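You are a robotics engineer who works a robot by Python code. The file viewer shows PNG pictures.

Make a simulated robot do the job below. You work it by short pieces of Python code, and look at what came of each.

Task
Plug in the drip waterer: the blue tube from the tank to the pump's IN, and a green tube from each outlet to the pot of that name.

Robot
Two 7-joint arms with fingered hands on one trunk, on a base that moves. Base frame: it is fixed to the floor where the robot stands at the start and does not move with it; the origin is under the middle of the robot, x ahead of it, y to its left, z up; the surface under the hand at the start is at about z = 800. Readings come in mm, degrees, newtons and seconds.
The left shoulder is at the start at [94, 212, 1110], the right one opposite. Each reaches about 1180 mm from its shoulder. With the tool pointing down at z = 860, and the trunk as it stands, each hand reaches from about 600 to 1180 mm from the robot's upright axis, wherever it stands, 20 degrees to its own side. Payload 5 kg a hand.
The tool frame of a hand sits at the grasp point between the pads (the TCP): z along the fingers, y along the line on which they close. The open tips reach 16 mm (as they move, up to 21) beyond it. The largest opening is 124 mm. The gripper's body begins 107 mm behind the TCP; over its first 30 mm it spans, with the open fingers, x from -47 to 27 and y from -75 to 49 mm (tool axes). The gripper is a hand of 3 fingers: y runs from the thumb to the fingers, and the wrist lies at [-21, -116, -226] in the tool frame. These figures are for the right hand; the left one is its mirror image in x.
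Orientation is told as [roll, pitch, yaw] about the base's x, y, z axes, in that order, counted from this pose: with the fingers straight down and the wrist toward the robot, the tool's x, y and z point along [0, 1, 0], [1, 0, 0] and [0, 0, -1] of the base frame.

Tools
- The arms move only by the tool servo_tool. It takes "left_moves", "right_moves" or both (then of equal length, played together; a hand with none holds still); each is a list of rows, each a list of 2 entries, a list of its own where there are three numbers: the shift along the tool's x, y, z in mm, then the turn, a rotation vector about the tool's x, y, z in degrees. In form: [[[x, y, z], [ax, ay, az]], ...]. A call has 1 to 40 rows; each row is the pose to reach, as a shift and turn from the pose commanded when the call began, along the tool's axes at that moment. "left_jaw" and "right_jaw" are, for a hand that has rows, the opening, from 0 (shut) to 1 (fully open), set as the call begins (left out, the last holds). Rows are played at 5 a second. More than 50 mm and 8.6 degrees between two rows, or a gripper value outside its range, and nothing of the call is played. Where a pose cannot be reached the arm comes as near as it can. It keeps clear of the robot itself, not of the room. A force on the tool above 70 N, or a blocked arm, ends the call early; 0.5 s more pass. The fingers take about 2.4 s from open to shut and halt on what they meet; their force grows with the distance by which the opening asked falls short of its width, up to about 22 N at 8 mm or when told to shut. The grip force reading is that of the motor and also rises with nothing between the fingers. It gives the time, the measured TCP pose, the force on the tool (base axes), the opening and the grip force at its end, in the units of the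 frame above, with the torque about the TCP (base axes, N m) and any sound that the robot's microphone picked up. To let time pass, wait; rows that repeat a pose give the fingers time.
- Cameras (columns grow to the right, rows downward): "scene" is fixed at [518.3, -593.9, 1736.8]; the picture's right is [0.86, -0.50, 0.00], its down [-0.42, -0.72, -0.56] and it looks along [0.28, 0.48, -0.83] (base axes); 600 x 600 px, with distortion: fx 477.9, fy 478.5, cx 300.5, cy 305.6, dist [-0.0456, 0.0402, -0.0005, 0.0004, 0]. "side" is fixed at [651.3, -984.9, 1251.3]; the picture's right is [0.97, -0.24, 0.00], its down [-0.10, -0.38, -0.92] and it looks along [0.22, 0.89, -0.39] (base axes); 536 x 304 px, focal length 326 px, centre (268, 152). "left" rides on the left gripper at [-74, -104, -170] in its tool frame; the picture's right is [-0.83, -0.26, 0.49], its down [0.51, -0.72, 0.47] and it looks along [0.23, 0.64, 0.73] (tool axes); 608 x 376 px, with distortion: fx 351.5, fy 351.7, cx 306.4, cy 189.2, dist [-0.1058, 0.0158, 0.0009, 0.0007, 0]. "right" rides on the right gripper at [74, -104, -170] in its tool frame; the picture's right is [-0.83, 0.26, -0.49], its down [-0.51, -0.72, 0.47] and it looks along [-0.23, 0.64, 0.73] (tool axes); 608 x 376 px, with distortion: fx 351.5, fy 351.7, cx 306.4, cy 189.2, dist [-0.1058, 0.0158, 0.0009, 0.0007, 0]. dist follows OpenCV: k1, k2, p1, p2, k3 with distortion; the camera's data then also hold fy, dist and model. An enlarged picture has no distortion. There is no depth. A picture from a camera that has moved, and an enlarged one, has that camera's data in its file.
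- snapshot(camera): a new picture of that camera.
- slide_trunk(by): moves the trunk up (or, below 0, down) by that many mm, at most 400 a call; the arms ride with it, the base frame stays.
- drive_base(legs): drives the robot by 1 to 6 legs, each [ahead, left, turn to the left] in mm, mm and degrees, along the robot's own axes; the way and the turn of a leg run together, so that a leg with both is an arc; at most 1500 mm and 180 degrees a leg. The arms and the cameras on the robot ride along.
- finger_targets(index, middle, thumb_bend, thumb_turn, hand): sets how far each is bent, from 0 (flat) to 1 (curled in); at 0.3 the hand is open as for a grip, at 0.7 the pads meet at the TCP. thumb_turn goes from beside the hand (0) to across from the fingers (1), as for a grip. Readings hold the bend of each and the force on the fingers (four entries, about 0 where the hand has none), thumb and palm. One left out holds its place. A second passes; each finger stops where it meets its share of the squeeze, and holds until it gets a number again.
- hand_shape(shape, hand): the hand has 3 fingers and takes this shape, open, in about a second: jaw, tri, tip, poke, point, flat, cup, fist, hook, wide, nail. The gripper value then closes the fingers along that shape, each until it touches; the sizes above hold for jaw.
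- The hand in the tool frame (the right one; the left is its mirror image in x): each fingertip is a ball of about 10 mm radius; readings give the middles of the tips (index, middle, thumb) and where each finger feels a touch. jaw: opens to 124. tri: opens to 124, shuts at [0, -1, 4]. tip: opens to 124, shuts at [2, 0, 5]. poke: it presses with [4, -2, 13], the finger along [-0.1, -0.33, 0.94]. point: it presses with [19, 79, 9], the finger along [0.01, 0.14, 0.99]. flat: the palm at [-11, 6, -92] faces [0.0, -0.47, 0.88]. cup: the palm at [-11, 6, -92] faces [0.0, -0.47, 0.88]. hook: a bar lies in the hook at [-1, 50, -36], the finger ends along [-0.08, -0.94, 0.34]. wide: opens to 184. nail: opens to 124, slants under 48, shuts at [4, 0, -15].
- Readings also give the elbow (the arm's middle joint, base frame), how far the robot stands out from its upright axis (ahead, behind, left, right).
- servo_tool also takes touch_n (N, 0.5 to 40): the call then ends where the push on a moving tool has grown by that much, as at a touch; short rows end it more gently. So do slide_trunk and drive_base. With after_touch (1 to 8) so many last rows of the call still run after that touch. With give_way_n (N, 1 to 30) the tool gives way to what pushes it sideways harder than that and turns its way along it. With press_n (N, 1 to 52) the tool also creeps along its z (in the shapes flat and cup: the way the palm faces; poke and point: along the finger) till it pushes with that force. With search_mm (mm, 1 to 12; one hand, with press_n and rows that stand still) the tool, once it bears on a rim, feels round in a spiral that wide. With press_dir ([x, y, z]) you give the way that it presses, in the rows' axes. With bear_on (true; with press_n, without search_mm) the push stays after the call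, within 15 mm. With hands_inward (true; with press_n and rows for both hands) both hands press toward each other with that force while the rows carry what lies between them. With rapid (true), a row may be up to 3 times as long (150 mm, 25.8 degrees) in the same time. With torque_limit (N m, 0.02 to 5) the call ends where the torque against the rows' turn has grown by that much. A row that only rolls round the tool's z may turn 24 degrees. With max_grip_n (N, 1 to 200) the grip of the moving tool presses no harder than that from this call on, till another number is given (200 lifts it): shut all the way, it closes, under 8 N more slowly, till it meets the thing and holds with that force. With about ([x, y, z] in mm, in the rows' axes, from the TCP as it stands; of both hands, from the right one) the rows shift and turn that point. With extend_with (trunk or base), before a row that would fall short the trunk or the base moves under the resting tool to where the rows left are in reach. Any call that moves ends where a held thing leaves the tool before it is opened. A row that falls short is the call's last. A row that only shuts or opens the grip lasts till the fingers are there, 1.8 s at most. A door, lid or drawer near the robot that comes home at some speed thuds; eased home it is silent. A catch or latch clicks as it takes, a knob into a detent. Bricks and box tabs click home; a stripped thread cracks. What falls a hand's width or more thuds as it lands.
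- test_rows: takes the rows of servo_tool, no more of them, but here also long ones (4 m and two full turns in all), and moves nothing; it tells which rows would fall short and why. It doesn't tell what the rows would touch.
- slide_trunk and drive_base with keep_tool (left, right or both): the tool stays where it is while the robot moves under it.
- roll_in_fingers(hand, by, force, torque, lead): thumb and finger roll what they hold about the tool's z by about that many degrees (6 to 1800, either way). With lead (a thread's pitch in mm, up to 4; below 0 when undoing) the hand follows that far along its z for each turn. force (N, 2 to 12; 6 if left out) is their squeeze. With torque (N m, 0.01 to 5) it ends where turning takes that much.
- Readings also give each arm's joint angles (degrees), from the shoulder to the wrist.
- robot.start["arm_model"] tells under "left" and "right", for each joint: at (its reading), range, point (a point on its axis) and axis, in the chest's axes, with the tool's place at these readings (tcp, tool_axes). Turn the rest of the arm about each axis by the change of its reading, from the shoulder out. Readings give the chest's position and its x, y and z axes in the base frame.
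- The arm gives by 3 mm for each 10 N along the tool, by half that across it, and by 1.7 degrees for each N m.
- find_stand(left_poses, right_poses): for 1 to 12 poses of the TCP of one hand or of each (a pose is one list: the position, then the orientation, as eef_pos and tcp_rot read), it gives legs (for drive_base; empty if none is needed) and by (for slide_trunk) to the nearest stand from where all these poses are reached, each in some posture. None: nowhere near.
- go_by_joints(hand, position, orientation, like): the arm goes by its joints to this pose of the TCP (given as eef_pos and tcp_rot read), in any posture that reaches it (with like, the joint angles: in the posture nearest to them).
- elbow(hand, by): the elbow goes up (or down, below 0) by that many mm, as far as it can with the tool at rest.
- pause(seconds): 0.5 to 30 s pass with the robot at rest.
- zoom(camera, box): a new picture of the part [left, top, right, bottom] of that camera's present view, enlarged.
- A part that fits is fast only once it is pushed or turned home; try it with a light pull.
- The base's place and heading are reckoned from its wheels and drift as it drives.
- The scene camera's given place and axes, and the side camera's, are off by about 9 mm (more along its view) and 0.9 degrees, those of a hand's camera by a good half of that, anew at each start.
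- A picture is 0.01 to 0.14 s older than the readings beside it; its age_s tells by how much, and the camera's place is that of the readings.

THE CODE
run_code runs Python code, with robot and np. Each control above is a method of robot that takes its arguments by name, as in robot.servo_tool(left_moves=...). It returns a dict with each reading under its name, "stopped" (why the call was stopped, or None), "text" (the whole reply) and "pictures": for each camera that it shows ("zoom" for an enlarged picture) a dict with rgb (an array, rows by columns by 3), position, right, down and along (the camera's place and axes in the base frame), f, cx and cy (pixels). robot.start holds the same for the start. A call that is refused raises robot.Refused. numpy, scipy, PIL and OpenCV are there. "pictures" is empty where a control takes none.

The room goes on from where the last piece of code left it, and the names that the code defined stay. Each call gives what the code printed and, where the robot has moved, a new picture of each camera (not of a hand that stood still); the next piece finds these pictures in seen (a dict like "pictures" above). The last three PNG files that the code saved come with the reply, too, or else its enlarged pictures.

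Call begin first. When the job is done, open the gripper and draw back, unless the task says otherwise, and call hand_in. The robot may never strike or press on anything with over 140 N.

Request:
begin()

```text
The code runs in /workdir/runs/start0.
clock: 0.0
left_eef_pos: [717.4, 270.0, 1135.0]
left_tcp_rot: [0.1, 0.1, -0.1]
left_ft_force: [-0.5, -0.6, 0.2]
left_wrist_torque: [0.0, 0.0, 0.01]
left_width: 123.6
left_gripper_force: 0.0
left_shape: jaw
left_bend: [0.3, 0.3, 0.3, 0.97]
left_finger forces: [0.0, 0.0, 0.0, 0.0, 0.0, 0.0]
left_fingertips: [[-9.0, 71.2, 4.0], [16.5, 71.5, 5.0], [-0.2, -71.4, 1.8]]
left_joint angles: [106.0, 44.2, -28.7, 112.6, 58.9, -115.2, 40.3]
left_elbow: [439.3, 532.0, 1027.0]
right_eef_pos: [635.7, -274.5, 1125.5]
right_tcp_rot: [0.0, 0.1, -0.1]
right_ft_force: [-0.5, -0.3, 0.3]
right_wrist_torque: [-0.02, 0.01, 0.0]
right_width: 123.5
right_gripper_force: 0.0
right_shape: jaw
right_bend: [0.3, 0.3, 0.3, 0.97]
right_finger forces: [0.0, 0.0, 0.1, 0.0, 0.0, 0.0]
right_fingertips: [[9.2, 70.6, 3.5], [-16.1, 72.2, 4.6], [-0.4, -72.0, 2.7]]
right_joint angles: [108.7, 55.7, -33.9, 123.9, -109.0, 111.0, -129.5]
right_elbow: [377.5, -593.2, 1058.6]
trunk travel left (down, up): [-300.0, 263.0]
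robot x, y, heading: [3.2, 1.3, -0.1]
stands out: [813.0, 294.0, 630.0, 691.0]
chest position: [77.5, -0.8, 1122.3]
chest axes: [[0.8194, 0.0, -0.5732], [0.0, 1.0, 0.0], [0.5732, 0.0, 0.8194]]
at 0 s; pictures: scene, right, left, side
```

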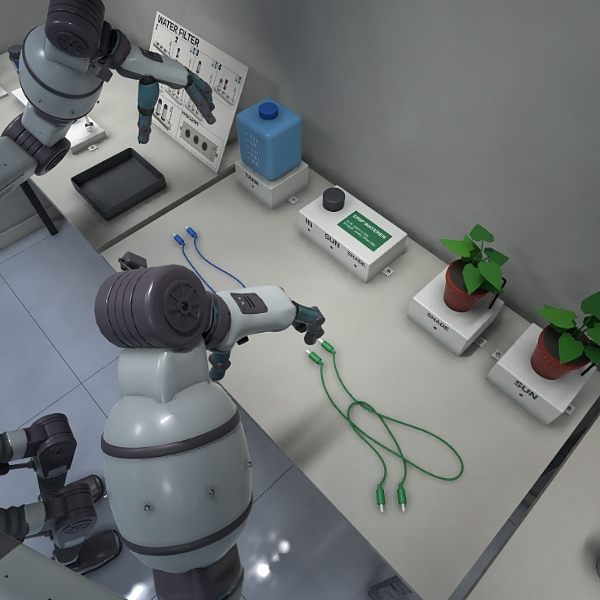

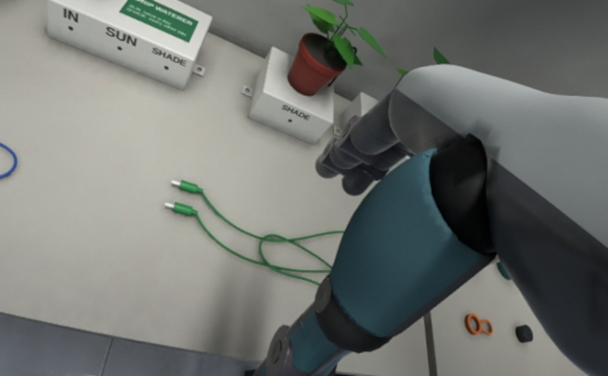

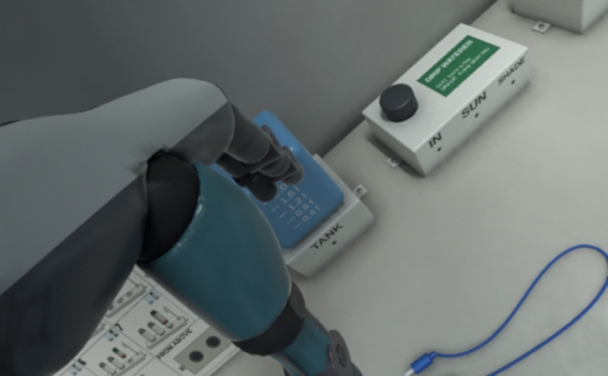

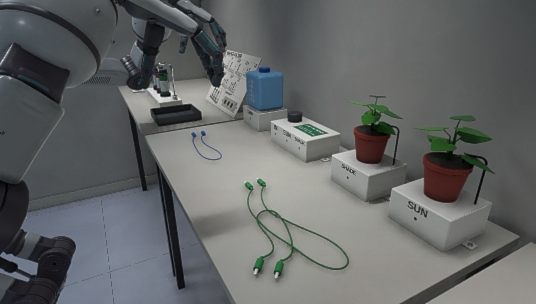

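```python
import numpy as np, cv2, json
from PIL import Image
print(robot.start.keys())
for k,v in robot.start['pictures'].items():
    print(k,{a:(b if a!='rgb' else b.shape) for a,b in v.items()})
print(robot.start['arm_model'])
r=robot.zoom('scene',[290,170,420,300])
r=robot.zoom('scene',[290,330,480,520])
r=robot.zoom('scene',[150,200,270,320])
```

```text
dict_keys(['stopped', 'text', 'clock', 'left_eef_pos', 'left_tcp_rot', 'left_ft_force', 'left_wrist_torque', 'left_width', 'left_gripper_force', 'left_shape', 'left_bend', 'left_finger forces', 'left_fingertips', 'left_joint angles', 'left_elbow', 'right_eef_pos', 'right_tcp_rot', 'right_ft_force', 'right_wrist_torque', 'right_width', 'right_gripper_force', 'right_shape', 'right_bend', 'right_finger forces', 'right_fingertips', 'right_joint angles', 'right_elbow', 'trunk travel left (down, up)', 'robot x, y, heading', 'stands out', 'chest position', 'chest axes', 'pictures', 'arm_model'])
scene {'position': array([ 518.3, -593.9, 1736.8]), 'right': array([ 0.8639, -0.5036,  0.    ]), 'down': array([-0.4189, -0.7185, -0.5552]), 'along': array([ 0.2796,  0.4797, -0.8317]), 'f': 477.9, 'cx': 300.5, 'cy': 305.6, 'fy': 478.5, 'dist': array([-0.0456,  0.0402, -0.0005,  0.0004,  0.    ]), 'model': 'radial', 'age_s': 0.03, 'rgb': (600, 600, 3)}
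right {'position': array([ 532.8, -199.4, 1295.4]), 'right': array([ 0.2613, -0.8301,  0.4925]), 'down': array([-0.7206, -0.5072, -0.4726]), 'along': array([ 0.6422, -0.2314, -0.7308]), 'f': 351.5, 'cx': 306.4, 'cy': 189.2, 'fy': 351.7, 'dist': array([-0.1058,  0.0158,  0.0009,  0.0007,  0.    ]), 'model': 'radial', 'age_s': 0.022, 'rgb': (376, 608, 3)}
left {'position': array([ 612.7,  196. , 1304.6]), 'right': array([-0.2632, -0.8303, -0.4912]), 'down': array([-0.7212,  0.5075, -0.4715]), 'along': array([ 0.6408,  0.2302, -0.7324]), 'f': 351.5, 'cx': 306.4, 'cy': 189.2, 'fy': 351.7, 'dist': array([-0.1058,  0.0158,  0.0009,  0.0007,  0.    ]), 'model': 'radial', 'age_s': 0.041, 'rgb': (376, 608, 3)}
side {'position': array([ 651.3, -984.9, 1251.3]), 'right': array([ 0.9698, -0.2441,  0.    ]), 'down': array([-0.0954, -0.3792, -0.9204]), 'along': array([ 0.2247,  0.8926, -0.391 ]), 'f': 326.1, 'cx': 268.0, 'cy': 152.0, 'age_s': 0.036, 'rgb': (304, 536, 3)}
{'left': {'at': [106.02, 44.16, -28.73, 112.56, 58.94, -115.17, 40.33], 'range': [[-66.0, 170.0], [-23.0, 147.0], [-147.0, 147.0], [2.0, 144.0], [-164.0, 164.0], [-115.0, 115.0], [-172.0, 172.0]], 'point': [[20.0, 127.9, 0.0], [20.0, 211.7, 0.0], [119.0, 311.7, 28.4], [352.7, 532.6, 128.3], [349.7, 468.2, 259.1], [292.4, 292.3, 495.6], [344.7, 292.3, 478.6]], 'axis': [[0.0, -1.0, 0.0], [-0.276, 0.0, 0.9611], [-0.6895, -0.6967, -0.198], [0.7199, -0.6291, -0.2934], [0.1908, 0.5857, -0.7877], [-0.2003, -0.7624, -0.6154], [-0.9509, 0.0, 0.3096]], 'slides': [False, False, False, False, False, False, False], 'tcp': [516.6, 271.0, 377.2], 'tool_axes': [[0.0, 1.0, -0.0001], [0.8195, 0.0, 0.5731], [0.5731, -0.0001, -0.8195]]}, 'right': {'at': [108.74, 55.67, -33.86, 123.86, -109.01, 110.99, -129.45], 'range': [[-66.0, 170.0],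 [-23.0, 147.0], [-147.0, 147.0], [2.0, 144.0], [-164.0, 164.0], [-115.0, 115.0], [-172.0, 172.0]], 'point': [[20.0, -128.0, 0.0], [20.0, -211.7, 0.0], [96.6, -330.3, 26.0], [281.5, -595.5, 120.2], [278.6, -512.0, 239.7], [231.4, -295.4, 442.3], [283.7, -295.5, 425.3]], 'axis': [[0.0, -1.0, 0.0], [0.3213, 0.0, -0.947], [0.534, -0.8258, 0.1812], [-0.8284, -0.4683, 0.3073], [-0.1573, 0.7211, 0.6748], [-0.2384, 0.6354, -0.7345], [0.9511, -0.0003, -0.3089]], 'slides': [False, False, False, False, False, False, False], 'tcp': [455.6, -274.2, 324.0], 'tool_axes': [[0.0002, 1.0, -0.0002], [0.8191, -0.0001, 0.5737], [0.5737, -0.0003, -0.8191]]}}
Traceback (most recent call last):
  File "code1", line 7, in <module>
    r=robot.zoom('scene',[290,170,420,300])
TypeError: Robot.__getattr__.<locals>.call() takes 0 positional arguments but 2 were given
at 0 s; pictures: none, as the robot has not moved
```

```python
r=robot.zoom(camera='scene',box=[290,170,420,300])
print({a:(b if a!='rgb' else b.shape) for a,b in r['pictures']['zoom'].items()})
r=robot.zoom(camera='scene',box=[290,330,480,520])
r=robot.zoom(camera='scene',box=[150,200,270,320])
```

```text
{'position': array([ 518.3, -593.9, 1736.8]), 'right': array([ 0.8639, -0.5036,  0.    ]), 'down': array([-0.4189, -0.7185, -0.5552]), 'along': array([ 0.2796,  0.4797, -0.8317]), 'f': 2194.9, 'cx': 48.3, 'cy': 625.2, 'age_s': 0.03, 'rgb': (600, 600, 3)}
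at 0 s; pictures: 002_zoom.png, 003_zoom.png, 004_zoom.png
```

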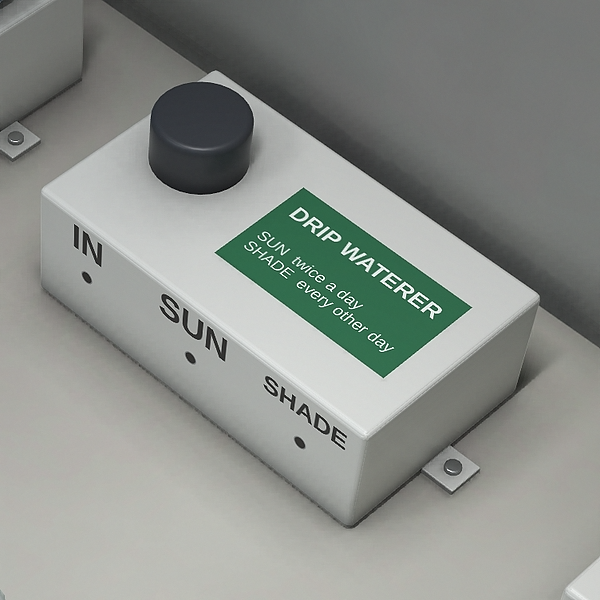

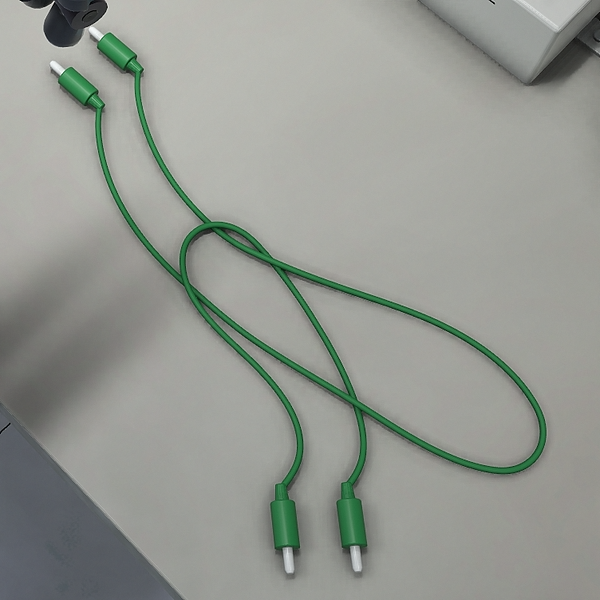

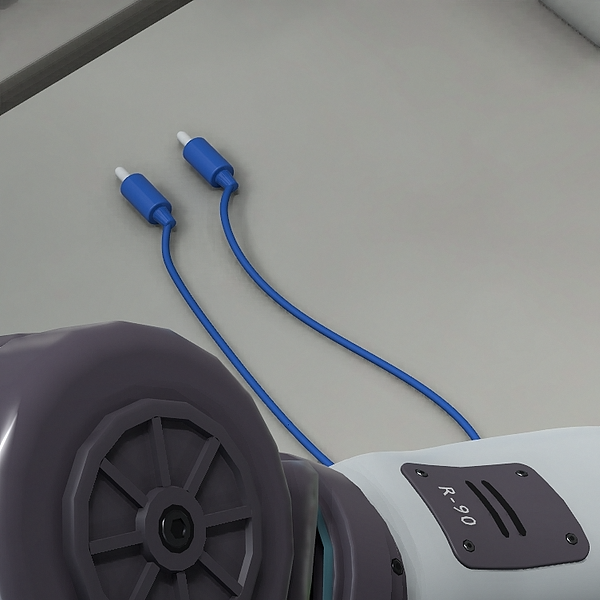

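```python
from scipy.spatial.transform import Rotation as Rot
def ray(p,u,v):
    f=p['f']; fy=p.get('fy',f)
    if 'dist' in p and p['dist'] is not None:
        K=np.array([[f,0,p['cx']],[0,fy,p['cy']],[0,0,1.]])
        xy=cv2.undistortPoints(np.array([[[u,v]]],float),K,np.array(p['dist'],float))[0,0]
    else:
        xy=[(u-p['cx'])/f,(v-p['cy'])/fy]
    d=xy[0]*np.array(p['right'])+xy[1]*np.array(p['down'])+np.array(p['along'])
    return np.array(p['position'],float),d/np.linalg.norm(d)
def onz(p,u,v,z):
    o,d=ray(p,u,v); return o+d*(z-o[2])/d[2]
def proj(p,X):
    X=np.array(X,float)-p['position']
    x=X@p['right']/(X@p['along']); y=X@p['down']/(X@p['along'])
    if 'dist' in p and p['dist'] is not None:
        k1,k2,p1,p2,k3=p['dist']; r2=x*x+y*y; g=1+k1*r2+k2*r2*r2+k3*r2**3
        x,y=x*g+2*p1*x*y+p2*(r2+2*x*x), y*g+p1*(r2+2*y*y)+2*p2*x*y
    return np.array([p['f']*x+p['cx'],p.get('fy',p['f'])*y+p['cy']])
def tri(rays):
    A=np.zeros((3,3));b=np.zeros(3)
    for o,d in rays:
        M=np.eye(3)-np.outer(d,d);A+=M;b+=M@o
    X=np.linalg.solve(A,b)
    return X,[round(float(np.linalg.norm(np.cross(X-o,d))),2) for o,d in rays]
np.set_printoptions(precision=1,suppress=True,linewidth=150)
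S0=robot.start['pictures']
def Z(cam,box):
    return robot.zoom(camera=cam,box=box)['pictures']['zoom']
zc=Z('scene',[330,385,410,465])
zs=Z('side',[225,165,365,290])
zr=Z('right',[150,165,340,300])
for n,(u,v) in dict(A=(314,357),B=(327,346),C=(380,495),D=(401,495),b1=(179,238),b2=(192,232)).items():
    print(n,onz(S0['scene'],u,v,807))
for n,a,b in [('IN',(309,230),None)]: pass
```

```text
A [ 788.4 -188.9  807. ]
B [ 827.5 -180.   807. ]
C [ 745.4 -497.9  807. ]
D [ 779.1 -517.7  807. ]
b1 [664.6 282.9 807. ]
b2 [702.  285.1 807. ]
at 0 s; pictures: 005_zoom.png, 006_zoom.png, 007_zoom.png
```

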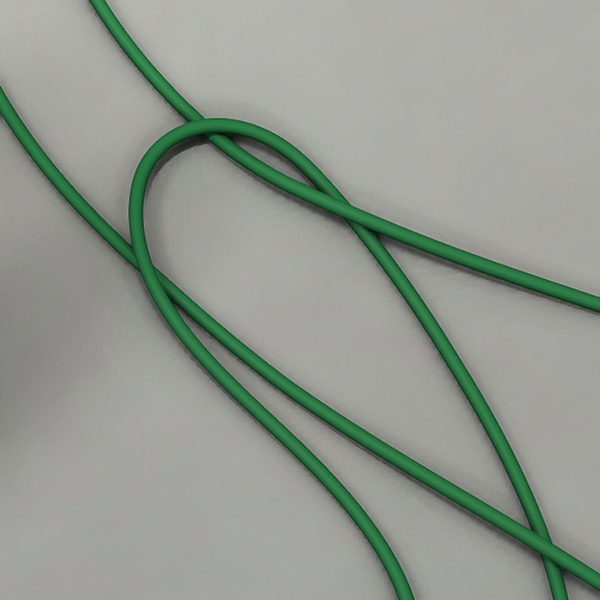

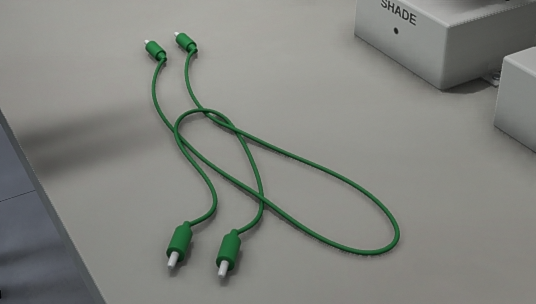

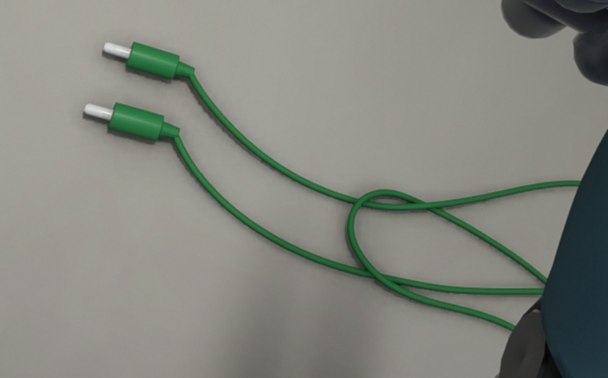

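```python
import time
z1=Z('scene',[225,140,325,240])
z2=Z('scene',[400,270,580,450])
z3=Z('side',[230,90,510,250])
```

```text
at 0 s; pictures: 008_zoom.png, 009_zoom.png, 010_zoom.png
```

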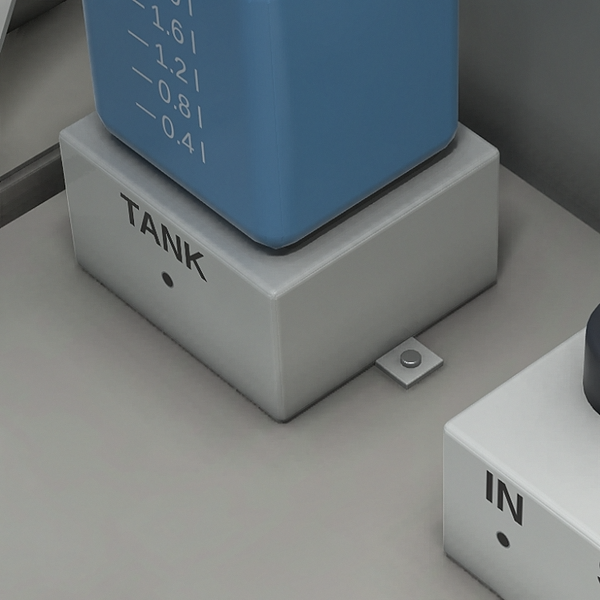

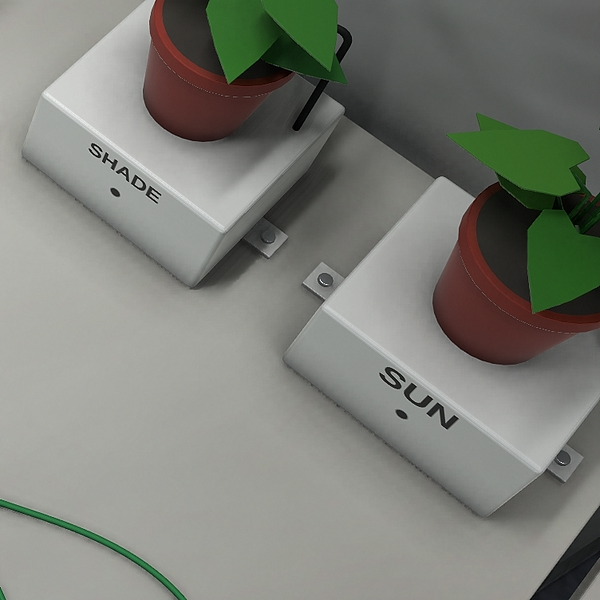

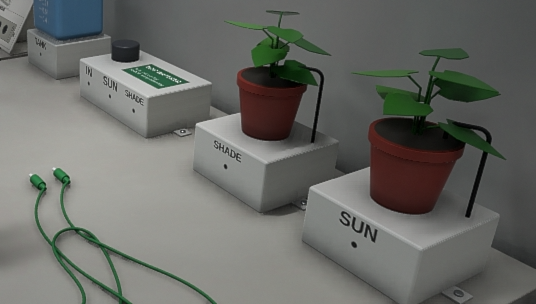

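```python
zp=Z('scene',[290,170,420,300])
zg=Z('scene',[290,330,480,520])
H={}
H['tank']=tri([ray(z1,167,280),ray(S0['left'],334,243)])
H['in']=tri([ray(zp,87,277),ray(S0['left'],439,149),ray(S0['right'],70,28)])
H['sun']=tri([ray(zp,190,358),ray(S0['left'],476,116),ray(S0['right'],119,48)])
H['shade']=tri([ray(zp,299,442),ray(S0['left'],506,88),ray(S0['right'],166,68)])
H['pshade']=tri([ray(z2,115,192),ray(z3,225.5,166.5),ray(S0['right'],289.5,121)])
H['psun']=tri([ray(z2,402,414),ray(z3,354,245)])
for k,v in H.items(): print(k,v)
print('pump bottom',onz(zp,42,285,800),onz(zp,350,527,800))
print('tank bottom',onz(z1,77,262,800),onz(z1,282,422,800))
print('shade bottom',onz(z2,22,155,800),onz(z2,194,289,800))
print('sun bottom',onz(z2,284,358,800),onz(z2,487,518,800))
AB=[(100,110),(98,140),(110,185),(140,240),(180,280),(230,325),(290,365),(350,400),(420,442),(480,468),(520,466),(542,440),(535,400),(500,362),(440,325),(370,297),(300,272),(240,245),(200,215),(165,170),(142,120),(138,72)]
CD=[(283,485),(298,460),(298,425),(275,385),(235,345),(198,305),(182,265),(190,236),(215,224),(250,235),(285,275),(320,330),(350,385),(363,430),(360,465),(348,485)]
for L in (AB,CD):
    P=np.array([onz(zg,u,v,803) for u,v in L]); print(np.linalg.norm(np.diff(P,axis=0),axis=1).sum()); print(P[:,:2].round().tolist())
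print('table edge',onz(S0['scene'],104,248,800),onz(S0['scene'],310,478,800),onz(S0['scene'],430,598,800))
for n,pts in dict(A=[(52,63),(64,73),(93,98),(102,107)],B=[(91,29),(103,39),(132,63),(140,71)],C=[(290,575),(287,547),(283,502),(281,486)],D=[(358,574),(354,546),(349,502),(347,485)]).items():
    print(n,[onz(zg,u,v,808).round(1).tolist() for u,v in pts])
```

```text
tank (array([904.9, 334.5, 827.4]), [3.38, 3.38])
in (array([951.4, 117.7, 844.1]), [8.01, 5.67, 10.27])
sun (array([971.3,  41.5, 842.2]), [7.85, 5.88, 10.87])
shade (array([998.4, -30. , 830.5]), [6.58, 6.59, 11.16])
pshade (array([1055.3, -268. ,  837.4]), [9.01, 1.18, 8.3])
psun (array([1098.3, -490. ,  843.2]), [4.1, 4.1])
pump bottom [948.  150.5 800. ] [1002.6  -80.   800. ]
tank bottom [888.7 397.8 800. ] [922.9 255.2 800. ]
shade bottom [1031.4 -204.3  800. ] [1066.1 -347.8  800. ]
sun bottom [1083.4 -416.3  800. ] [1117.  -560.2  800. ]
775.8615518337544
[[794.0, -213.0], [781.0, -232.0], [770.0, -264.0], [767.0, -307.0], [775.0, -343.0], [786.0, -384.0], [804.0, -425.0], [823.0, -461.0], [845.0, -503.0], [866.0, -534.0], [888.0, -545.0], [910.0, -540.0], [922.0, -519.0], [919.0, -490.0], [901.0, -452.0], [874.0, -415.0], [845.0, -378.0], [822.0, -343.0], [811.0, -313.0], [808.0, -274.0], [815.0, -234.0], [833.0, -201.0]]
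403.4373724608572
[[758.0, -482.0], [774.0, -474.0], [786.0, -457.0], [788.0, -430.0], [781.0, -397.0], [775.0, -363.0], [781.0, -336.0], [797.0, -322.0], [816.0, -323.0], [831.0, -341.0], [835.0, -375.0], [833.0, -416.0], [829.0, -454.0], [819.0, -480.0], [805.0, -496.0], [791.0, -501.0]]
table edge [484.6 356.3 800. ] [ 649.8 -404.1  800. ] [ 723.2 -676.3  800. ]
A [[782.6, -166.7, 808.0], [785.8, -177.7, 808.0], [793.1, -204.7, 808.0], [794.9, -213.7, 808.0]]
B [[820.7, -157.0, 808.0], [823.8, -168.3, 808.0], [831.3, -195.1, 808.0], [832.7, -203.3, 808.0]]
C [[730.5, -525.2, 808.0], [738.0, -511.9, 808.0], [750.6, -490.1, 808.0], [754.9, -482.1, 808.0]]
D [[764.9, -544.6, 808.0], [772.2, -531.2, 808.0], [784.5, -509.9, 808.0], [789.4, -501.5, 808.0]]
at 0 s; pictures: 011_zoom.png, 012_zoom.png
```

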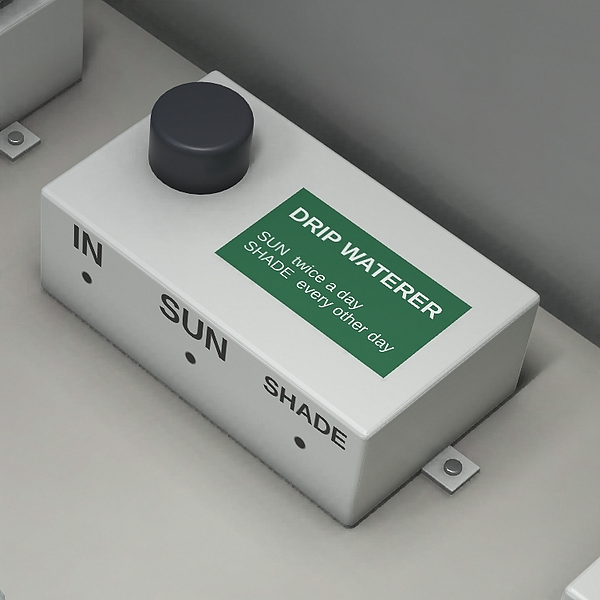

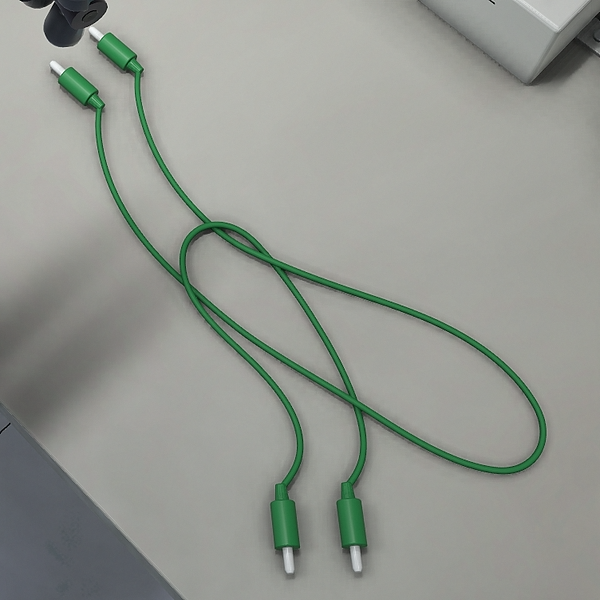

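```python
R0=np.array([[0,1,0],[1,0,0],[0,0,-1.]]).T
def R_of(rpy): return Rot.from_euler('xyz',rpy,degrees=True).as_matrix()@R0
def rpy_of(R): return Rot.from_matrix(R@R0.T).as_euler('xyz',degrees=True)
LAST={'r':robot.start}
def keep(r):
    LAST['r']=r; return r
def pose(h,r=None):
    r=r or LAST['r']; return np.array(r[h+'_eef_pos'],float),R_of(r[h+'_tcp_rot'])
def show(r,h,extra=()):
    keys=['eef_pos','tcp_rot','ft_force','wrist_torque','width','gripper_force','finger forces','fingertips']+list(extra)
    print('t',r['clock'],'stopped',r['stopped'],{k:r.get(h+'_'+k) for k in keys})
for sh in ['tri','tip','nail']:
    r=keep(robot.hand_shape(shape=sh,hand='left'))
    print(sh)
    for j in (0.3,0.12):
        r=keep(robot.servo_tool(left_moves=[[[0,0,0],[0,0,0]]]*3,left_jaw=j))
        show(r,'left',['bend'])
    a=robot.snapshot(camera='left')['pictures']['left']['rgb']
    b=Z('scene',[120,30,240,150])['rgb']
    c=Z('side',[120,0,260,110])['rgb']
    im=Image.new('RGB',(1210,680)); im.paste(Image.fromarray(a),(0,0)); im.paste(Image.fromarray(b),(610,0)); im.paste(Image.fromarray(c),(0,376)); im.save(f'sh_{sh}.png')
print(r['text'])
```

```text
tri
t 3.4 stopped None {'eef_pos': [717.4, 270.0, 1135.0], 'tcp_rot': [0.1, 0.1, -0.1], 'ft_force': [0.5, -1.2, -0.3], 'wrist_torque': [-0.03, -0.04, 0.03], 'width': 37.8, 'gripper_force': 0.2, 'finger forces': [0.0, 0.0, 0.0, 0.1, 0.0, 0.0], 'fingertips': [[-12.2, 28.1, 5.0], [12.5, 28.0, 4.6], [-0.4, -29.2, 4.4]], 'bend': [0.58, 0.58, 0.58, 1.0]}
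t 5.2 stopped None {'eef_pos': [717.4, 270.0, 1135.0], 'tcp_rot': [0.1, 0.1, -0.1], 'ft_force': [-0.6, -0.6, -0.1], 'wrist_torque': [0.03, 0.0, 0.0], 'width': 13.8, 'gripper_force': 0.1, 'finger forces': [0.1, 0.0, 0.0, 0.0, 0.0, 0.0], 'fingertips': [[-11.6, 16.3, 5.3], [11.8, 17.3, 5.0], [-0.1, -16.2, 2.9]], 'bend': [0.66, 0.66, 0.66, 1.0]}
tip
t 8.7 stopped None {'eef_pos': [717.4, 270.0, 1135.0], 'tcp_rot': [0.1, 0.1, -0.1], 'ft_force': [-1.0, -0.1, -0.1], 'wrist_torque': [-0.01, -0.01, 0.0], 'width': 37.0, 'gripper_force': 0.0, 'finger forces': [0.0, 0.1, 0.0, 0.1, 0.0, 0.0], 'fingertips': [[-1.3, 28.0, 5.2], [12.8, -3.4, -56.7], [-0.1, -29.4, 2.4]], 'bend': [0.57, 0.93, 0.58, 1.0]}
t 10.2 stopped None {'eef_pos': [717.4, 270.0, 1135.0], 'tcp_rot': [0.1, 0.1, -0.1], 'ft_force': [-0.2, 1.0, -0.4], 'wrist_torque': [0.0, -0.02, -0.03], 'width': 14.3, 'gripper_force': 0.0, 'finger forces': [0.0, 0.0, 0.0, 0.1, 0.0, 0.0], 'fingertips': [[-3.4, 16.5, 4.9], [12.8, -3.4, -56.7], [-0.1, -18.6, 2.4]], 'bend': [0.64, 0.93, 0.65, 1.0]}
nail
t 13.6 stopped None {'eef_pos': [717.4, 270.0, 1135.0], 'tcp_rot': [0.1, 0.1, -0.1], 'ft_force': [0.9, -0.1, 0.9], 'wrist_torque': [0.03, 0.0, -0.01], 'width': 36.9, 'gripper_force': 0.0, 'finger forces': [0.0, 0.1, 0.0, 0.0, 0.0, 0.0], 'fingertips': [[-4.6, 29.3, -14.2], [12.8, -3.4, -56.7], [-3.0, -28.3, -15.5]], 'bend': [0.69, 0.93, 0.5, 1.0]}
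t 15.5 stopped None {'eef_pos': [717.4, 270.0, 1135.0], 'tcp_rot': [0.1, 0.1, -0.1], 'ft_force': [0.8, 0.6, -0.4], 'wrist_torque': [0.01, -0.02, 0.03], 'width': 14.5, 'gripper_force': 0.0, 'finger forces': [0.0, 0.0, 0.0, 0.0, 0.0, 0.1], 'fingertips': [[-6.3, 16.0, -13.8], [12.9, -4.8, -56.7], [-3.1, -19.1, -15.9]], 'bend': [0.73, 0.93, 0.5, 1.0]}
clock: 15.5
left_eef_pos: [717.4, 270.0, 1135.0]
left_tcp_rot: [0.1, 0.1, -0.1]
left_ft_force: [0.8, 0.6, -0.4]
left_mean force: [0.02, -0.15, 0.02]
left_wrist_torque: [0.01, -0.02, 0.03]
left_width: 14.5
left_gripper_force: 0.0
left_shape: nail
left_bend: [0.73, 0.93, 0.5, 1.0]
left_finger forces: [0.0, 0.0, 0.0, 0.0, 0.0, 0.1]
left_fingertips: [[-6.3, 16.0, -13.8], [12.9, -4.8, -56.7], [-3.1, -19.1, -15.9]]
left_joint angles: [106.0, 44.2, -28.7, 112.6, 58.9, -115.2, 40.3]
left_elbow: [439.3, 532.0, 1027.0]
right_eef_pos: [635.7, -274.5, 1125.5]
right_tcp_rot: [0.0, 0.1, -0.1]
right_ft_force: [1.2, -0.5, 0.1]
right_mean force: [-0.14, 0.08, -0.02]
right_wrist_torque: [0.0, -0.02, 0.02]
right_width: 123.6
right_gripper_force: 0.0
right_shape: jaw
right_bend: [0.3, 0.3, 0.3, 0.97]
right_finger forces: [0.0, 0.0, 0.0, 0.0, 0.0, 0.0]
right_fingertips: [[9.2, 70.6, 3.5], [-16.1, 72.2, 4.6], [-0.4, -72.0, 2.7]]
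right_joint angles: [108.7, 55.7, -33.9, 123.9, -109.0, 111.0, -129.4]
right_elbow: [377.5, -593.2, 1058.6]
left joints allow a turn about the tool's z of: [180.0, -100.0]
trunk travel left (down, up): [-300.0, 263.0]
robot x, y, heading: [3.2, 1.3, -0.1]
stands out: [788.0, 294.0, 630.0, 692.0]
chest position: [77.5, -0.8, 1122.3]
chest axes: [[0.8195, 0.0, -0.5731], [0.0, 1.0, 0.0], [0.5731, 0.0, 0.8195]]
at 16 s; pictures: scene, left, side, sh_tri.png, sh_tip.png, sh_nail.png
```

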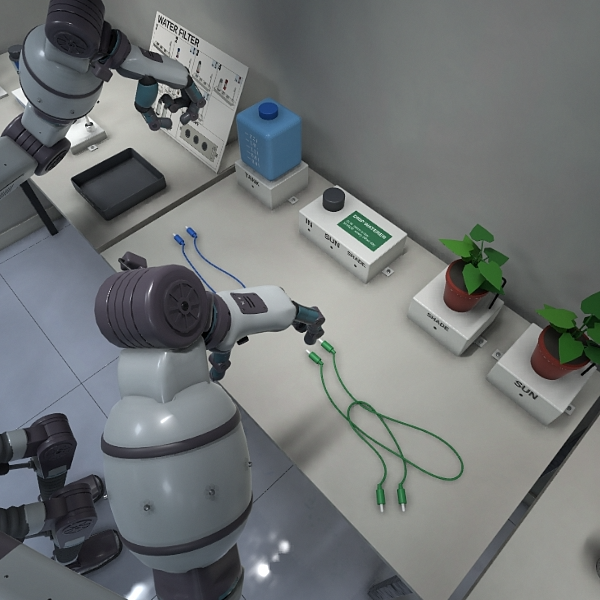

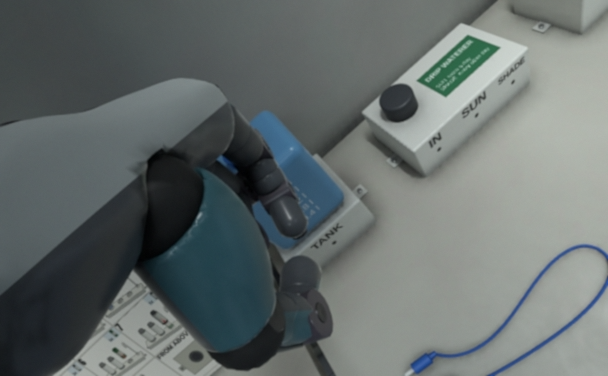

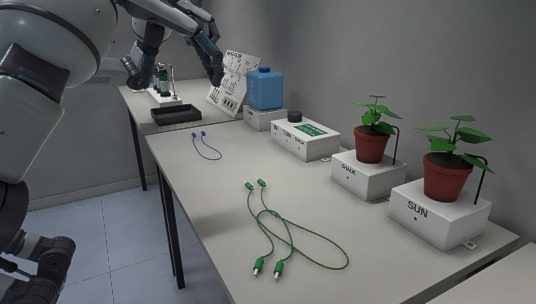

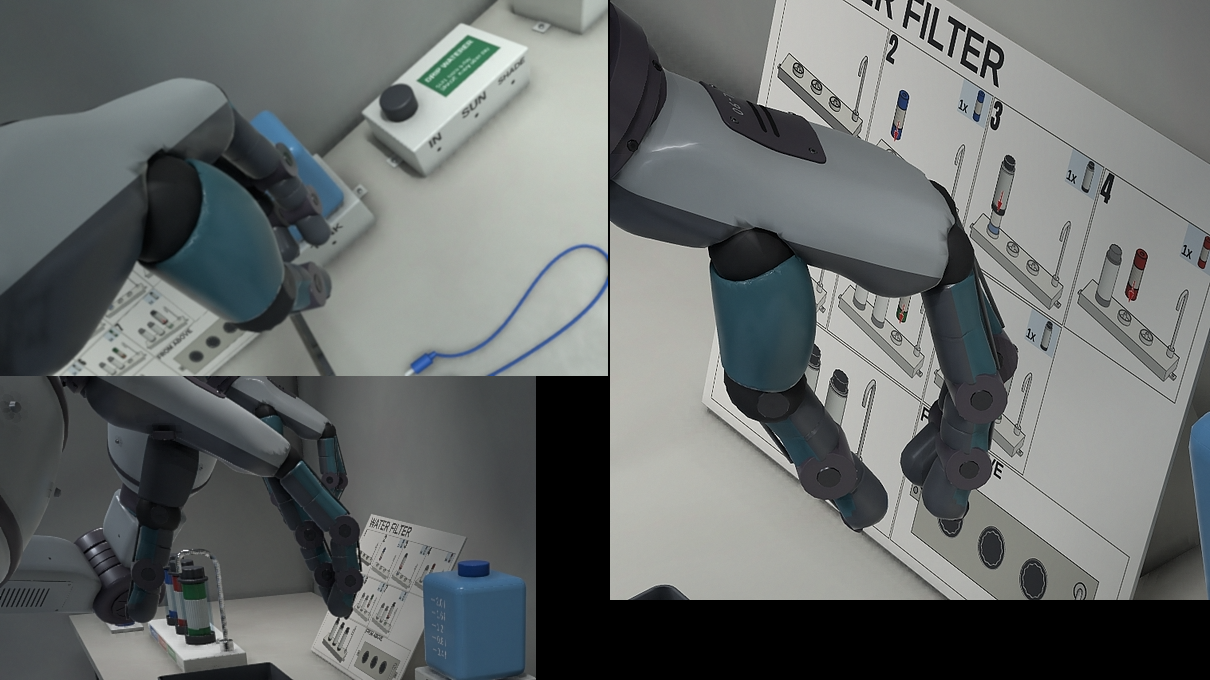

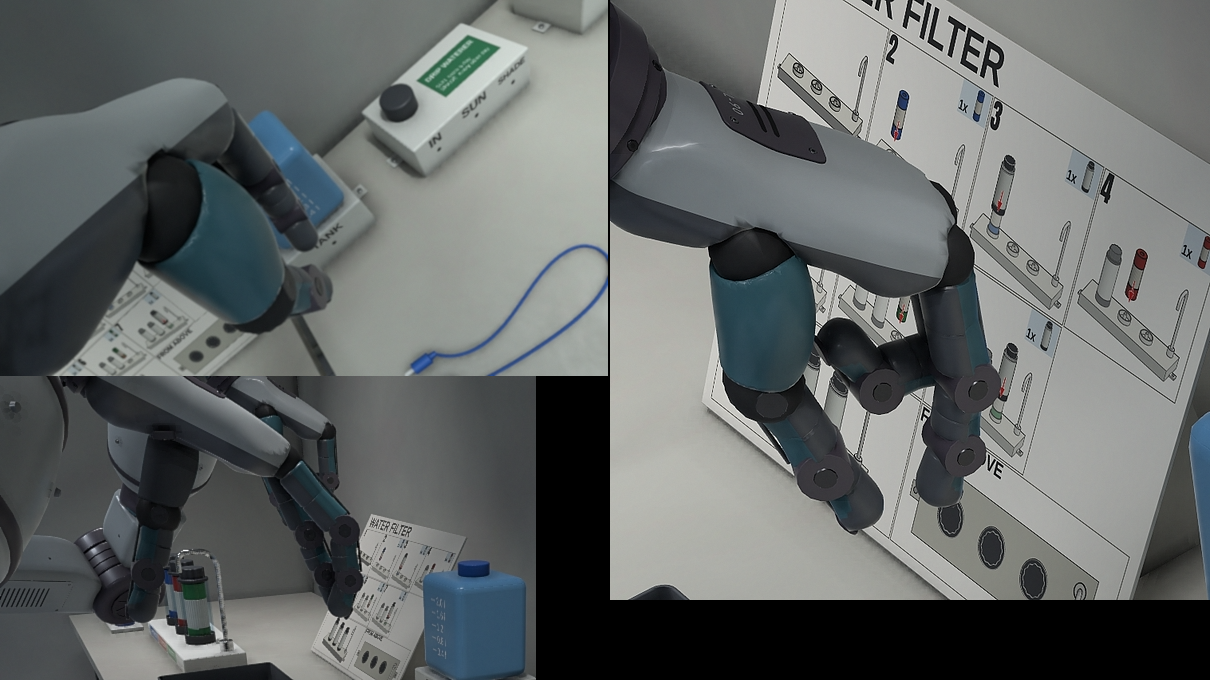

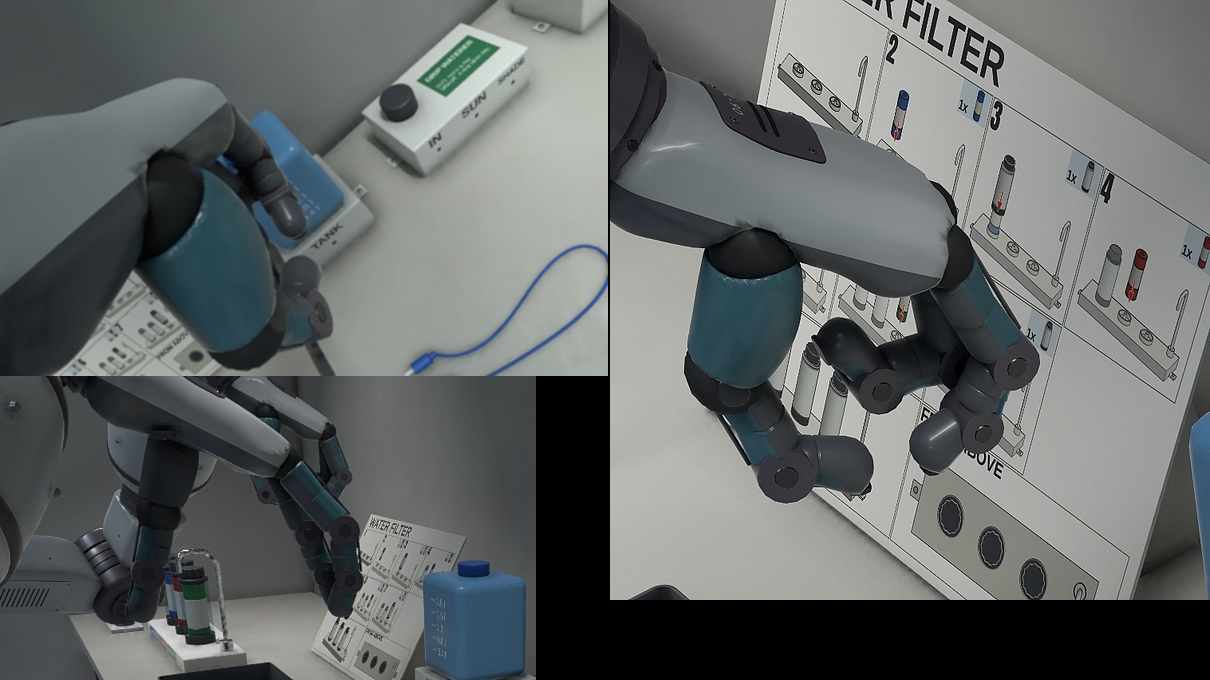

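```python
from scipy.spatial.transform import Slerp
TH=13.4
def Rz(a): return Rot.from_euler('z',a,degrees=True).as_matrix()
def Ry(a): return Rot.from_euler('y',a,degrees=True).as_matrix()
def Rx(a): return Rot.from_euler('x',a,degrees=True).as_matrix()
def Rplug(h,head,tilt,side=0):
    # hand pose for a plug whose tip points along heading 'head'; tip on the side away from the camera
    if h=='left': return Rz(head-90)@Rx(tilt)@Ry(side)@R0
    return Rz(head+90)@Rx(-tilt)@Ry(side)@R0
def rows_to(h,way,step=30,astep=6,maxn=40):
    p0,Ra=pose(h); rows=[]; p,R=p0,Ra
    for (q,Q) in way:
        q=np.array(q,float); Q=R if Q is None else Q
        ang=np.degrees(np.linalg.norm(Rot.from_matrix(R.T@Q).as_rotvec()))
        n=int(max(1,np.ceil(np.linalg.norm(q-p)/step),np.ceil(ang/astep)))
        sl=Slerp([0,1],Rot.from_matrix([R,Q]))
        for i in range(1,n+1):
            pi=p+(q-p)*i/n; Ri=sl(i/n).as_matrix()
            rows.append([(Ra.T@(pi-p0)).tolist(),np.degrees(Rot.from_matrix(Ra.T@Ri).as_rotvec()).tolist()])
        p,R=q,Q
    return rows
def test(h,way):
    rows=rows_to(h,way,step=100,astep=20)
    r=robot.test_rows(**{h+'_moves':rows}); return r['text']
def move(h,way,step=30,astep=6,verbose=True,**kw):
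    if not isinstance(way,list): way=[way]
    rows=rows_to(h,way,step,astep)
    assert len(rows)<=39,len(rows)
    rows.append(rows[-1])
    r=keep(robot.servo_tool(**{h+'_moves':rows},**kw))
    p,R=pose(h); q,Q=way[-1]
    e=p-np.array(q); ea=0 if Q is None else np.degrees(np.linalg.norm(Rot.from_matrix(R.T@Q).as_rotvec()))
    if verbose or r['stopped'] or np.linalg.norm(e)>3: print(h,'at',p,r[h+'_tcp_rot'],'err',e,round(ea,1),'stop',r['stopped'],'F',r[h+'_ft_force'],'w',r[h+'_width'],'elbow',r[h+'_elbow'])
    return r
R=Rplug('left',TH,25); print(R, rpy_of(R))
print(test('left',[([665,283,900],Rplug('left',100,25)),([665,283,810],None),([665,283,900],None),([840,320,900],R),([890,330,835],R)]))
print(test('left',[([702,283,900],Rplug('left',100,25)),([702,283,810],None),([702,283,900],None),([890,100,900],R),([940,115,835],R)]))
```

```text
[[ 0.9  0.2  0.4]
 [ 0.2 -1.   0.1]
 [ 0.4  0.  -0.9]] [ 25.    0.  -76.6]
every row is in reach
left fingertips at the last pose, as now bent (base frame): [[883.0, 312.0, 845.0], [877.0, 333.0, 892.0], [877.0, 347.0, 848.0]]
every row is in reach
left fingertips at the last pose, as now bent (base frame): [[934.0, 97.0, 846.0], [927.0, 118.0, 893.0], [927.0, 132.0, 849.0]]
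at 16 s; pictures: scene, side
```

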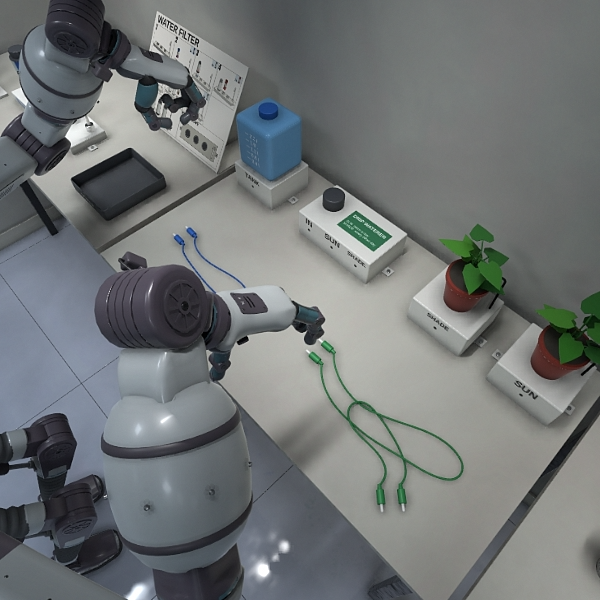

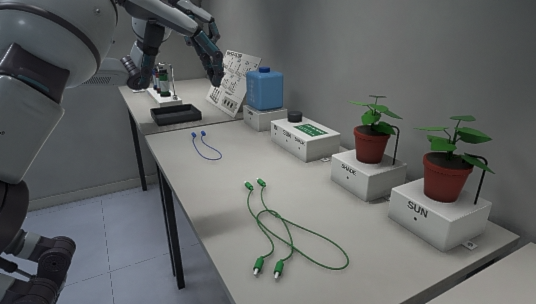

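```python
HP={k:v[0].copy() for k,v in H.items()}
for k in HP: HP[k][2]=836
def zoom_at(cam,X,half_mm=25,p=None,maxz=6):
    p=p or robot.snapshot(camera=cam)['pictures'][cam]
    Xc=np.array(X)-p['position']; d=Xc@p['along']
    if d<30: return None
    if np.linalg.norm(Xc)/d>1.6: return None
    u,v=proj(p,X); Hh,W=p['rgb'].shape[:2]
    if not(8<u<W-8 and 8<v<Hh-8): return None
    hv=max(half_mm*p['f']/d,Hh/maxz/2); hu=hv*W/Hh
    hv=min(hv,Hh/2); hu=min(hu,W/2)
    u=min(max(u,hu),W-hu); v=min(max(v,hv),Hh-hv)
    return Z(cam,[int(round(u-hu)),int(round(v-hv)),int(round(u+hu)),int(round(v+hv))])
def find_hole(z,X,tol_mm=18):
    g=cv2.cvtColor(z['rgb'],cv2.COLOR_RGB2GRAY).astype(np.float32); g=cv2.GaussianBlur(g,(0,0),1.0)
    d=(np.array(X)-z['position'])@z['along']; s=z['f']/d; uv=proj(z,X)
    k=int(12*s)|1
    bg=cv2.morphologyEx(g,cv2.MORPH_CLOSE,cv2.getStructuringElement(cv2.MORPH_ELLIPSE,(k,k)))
    m=(g<0.65*bg).astype(np.uint8)
    cs,_=cv2.findContours(m,cv2.RETR_EXTERNAL,cv2.CHAIN_APPROX_NONE); best=None
    for c in cs:
        if len(c)<12: continue
        (x,y),(a,b),an=cv2.fitEllipse(c); A=cv2.contourArea(c)
        if A<10: continue
        maj=max(a,b)/s
        if not 5<maj<11: continue
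        hull=cv2.contourArea(cv2.convexHull(c))
        if A/hull<0.93 or abs(A/(np.pi*a*b/4)-1)>0.08: continue
        dist=np.hypot(x-uv[0],y-uv[1])/s
        if dist<tol_mm and (best is None or dist<best[0]): best=(dist,x,y,maj,min(a,b)/s)
    return best
def find_label(z):
    hsv=cv2.cvtColor(z['rgb'],cv2.COLOR_RGB2HSV)
    m=((hsv[...,0]>55)&(hsv[...,0]<95)&(hsv[...,1]>70)).astype(np.uint8)
    cs,_=cv2.findContours(m,cv2.RETR_EXTERNAL,cv2.CHAIN_APPROX_NONE)
    if not cs: return None
    c=max(cs,key=cv2.contourArea); ap=cv2.approxPolyDP(cv2.convexHull(c),0.03*cv2.arcLength(c,True),True)[:,0].astype(float)
    if len(ap)!=4 or cv2.contourArea(c)<0.9*cv2.contourArea(ap.astype(np.float32)): return None
    P=c[:,0].astype(float); Hh,W=m.shape
    if P[:,0].min()<2 or P[:,1].min()<2 or P[:,0].max()>W-3 or P[:,1].max()>Hh-3: return None
    Ls=[]
    for i in range(4):
        a,b=ap[i],ap[(i+1)%4]; t=(b-a)/np.linalg.norm(b-a); s=(P-a)@t/np.linalg.norm(b-a); dd=np.abs((P-a)@[t[1],-t[0]])
        Q=P[(s>0.1)&(s<0.9)&(dd<5)]
        if len(Q)<10: return None
        vx,vy,x0,y0=cv2.fitLine(Q.astype(np.float32),cv2.DIST_HUBER,0,.01,.01)[:,0]
        Ls.append(np.cross([x0,y0,1],[x0+vx,y0+vy,1]))
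    out=[]
    for i in range(4):
        x=np.cross(Ls[i-1],Ls[i]); out.append(x[:2]/x[2])
    return np.array(out)
lc=find_label(zp); print(lc)
for i,uv in enumerate(lc): HP['L%d'%i]=onz(zp,*uv,870)
print(HP)
OBS=[]
def meta(z): return {k:v for k,v in z.items() if k!='rgb'}
def observe(cam,names=None,epoch=0):
    p=robot.snapshot(camera=cam)['pictures'][cam]; got=[]
    for k in (names or ['tank','in','sun','shade','pshade','psun']):
        z=zoom_at(cam,HP[k],30,p)
        if z is None: continue
        b=find_hole(z,HP[k])
        if b: OBS.append(dict(cam=cam,k=k,z=meta(z),uv=np.array(b[1:3]),ep=epoch)); got.append((k,round(b[0],1),round(b[3],1)))
    C=np.mean([HP['L%d'%i] for i in range(4)],0)
    z=zoom_at(cam,C,80,p)
    if z is not None:
        lc=find_label(z)
        if lc is not None:
            s=z['f']/((C-z['position'])@z['along'])
            off=lc.mean(0)-proj(z,C)
            if np.linalg.norm(off)/s<30:
                for i in range(4):
                    uv=proj(z,HP['L%d'%i])+off; j=np.argmin(np.linalg.norm(lc-uv,axis=1))
                    if np.linalg.norm(lc[j]-uv)/s<10: OBS.append(dict(cam=cam,k='L%d'%i,z=meta(z),uv=lc[j],ep=epoch)); got.append('L%d'%i)
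    print(cam,got)
    return p
r=keep(robot.hand_shape(shape='tip',hand='left'))
r=keep(robot.servo_tool(left_moves=[[[0,0,0],[0,0,0]]]*3,left_jaw=0.25))
for c in ['scene','side','left','right']: observe(c)
ims=[]
for P,rpy in [([740,250,1020],[10,0,0]),([760,150,1000],[20,-10,-25]),([780,200,980],[25,0,-55])]:
    move('left',(P,R_of(rpy))); ims.append(observe('left')['rgb'])
Image.fromarray(np.vstack(ims)).save('v.png')
```

```text
[[214.9 252.1]
 [302.9 187.7]
 [470.8 307. ]
 [383.  377. ]]
{'tank': array([904.9, 334.5, 836. ]), 'in': array([951.4, 117.7, 836. ]), 'sun': array([971.3,  41.5, 836. ]), 'shade': array([998.4, -30. , 836. ]), 'pshade': array([1055.3, -268. ,  836. ]), 'psun': array([1098.3, -490. ,  836. ]), 'L0': array([1007.8,   68.7,  870. ]), 'L1': array([1075.3,   84.7,  870. ]), 'L2': array([1102.9,  -32.1,  870. ]), 'L3': array([1035.4,  -48.1,  870. ])}
scene [('tank', np.float64(4.4), np.float64(7.2)), ('in', np.float64(5.2), np.float64(7.0)), ('sun', np.float64(5.3), np.float64(7.2)), ('shade', np.float64(9.9), np.float64(7.1)), ('pshade', np.float64(8.4), np.float64(7.4)), ('psun', np.float64(2.5), np.float64(8.0)), 'L0', 'L1', 'L2', 'L3']
side [('in', np.float64(7.0), np.float64(6.6)), ('sun', np.float64(6.7), np.float64(6.8)), ('shade', np.float64(1.0), np.float64(7.0)), ('pshade', np.float64(2.0), np.float64(7.3)), ('psun', np.float64(9.5), np.float64(7.7)), 'L0', 'L1', 'L2', 'L3']
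left [('tank', np.float64(8.1), np.float64(7.4)), ('in', np.float64(2.0), np.float64(7.7)), ('sun', np.float64(4.0), np.float64(8.0)), ('shade', np.float64(15.5), np.float64(8.4)), 'L0', 'L1', 'L2', 'L3']
right [('sun', np.float64(16.2), np.float64(9.1)), ('shade', np.float64(8.1), np.float64(8.5)), ('pshade', np.float64(10.0), np.float64(7.5))]
left at [ 741.5  248.8 1019.4] [10.0, 0.0, 0.3] err [ 1.5 -1.2 -0.6] 0.3 stop None F [0.1, 0.2, -0.2] w 30.6 elbow [413.2, 560.7, 1038.8]
left [('in', np.float64(0.5), np.float64(8.1)), ('sun', np.float64(1.8), np.float64(8.6))]
left at [ 757.8  150.7 1000.9] [20.1, -10.1, -25.1] err [-2.2  0.7  0.9] 0.2 stop None F [0.3, 0.2, -0.7] w 30.6 elbow [433.1, 537.5, 1024.1]
left [('tank', np.float64(5.2), np.float64(8.1)), ('in', np.float64(1.1), np.float64(7.4)), ('sun', np.float64(0.9), np.float64(7.5)), ('shade', np.float64(10.1), np.float64(7.7)), 'L0', 'L1', 'L2', 'L3']
left at [780.8 201.  979.9] [25.1, -0.2, -55.1] err [ 0.8  1.  -0.1] 0.2 stop None F [0.7, -0.2, 0.2] w 30.6 elbow [391.9, 576.8, 1035.0]
left [('in', np.float64(3.5), np.float64(7.6)), ('sun', np.float64(3.6), np.float64(7.4)), ('shade', np.float64(12.0), np.float64(7.5))]
at 24 s; pictures: scene, left, side, v.png
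```

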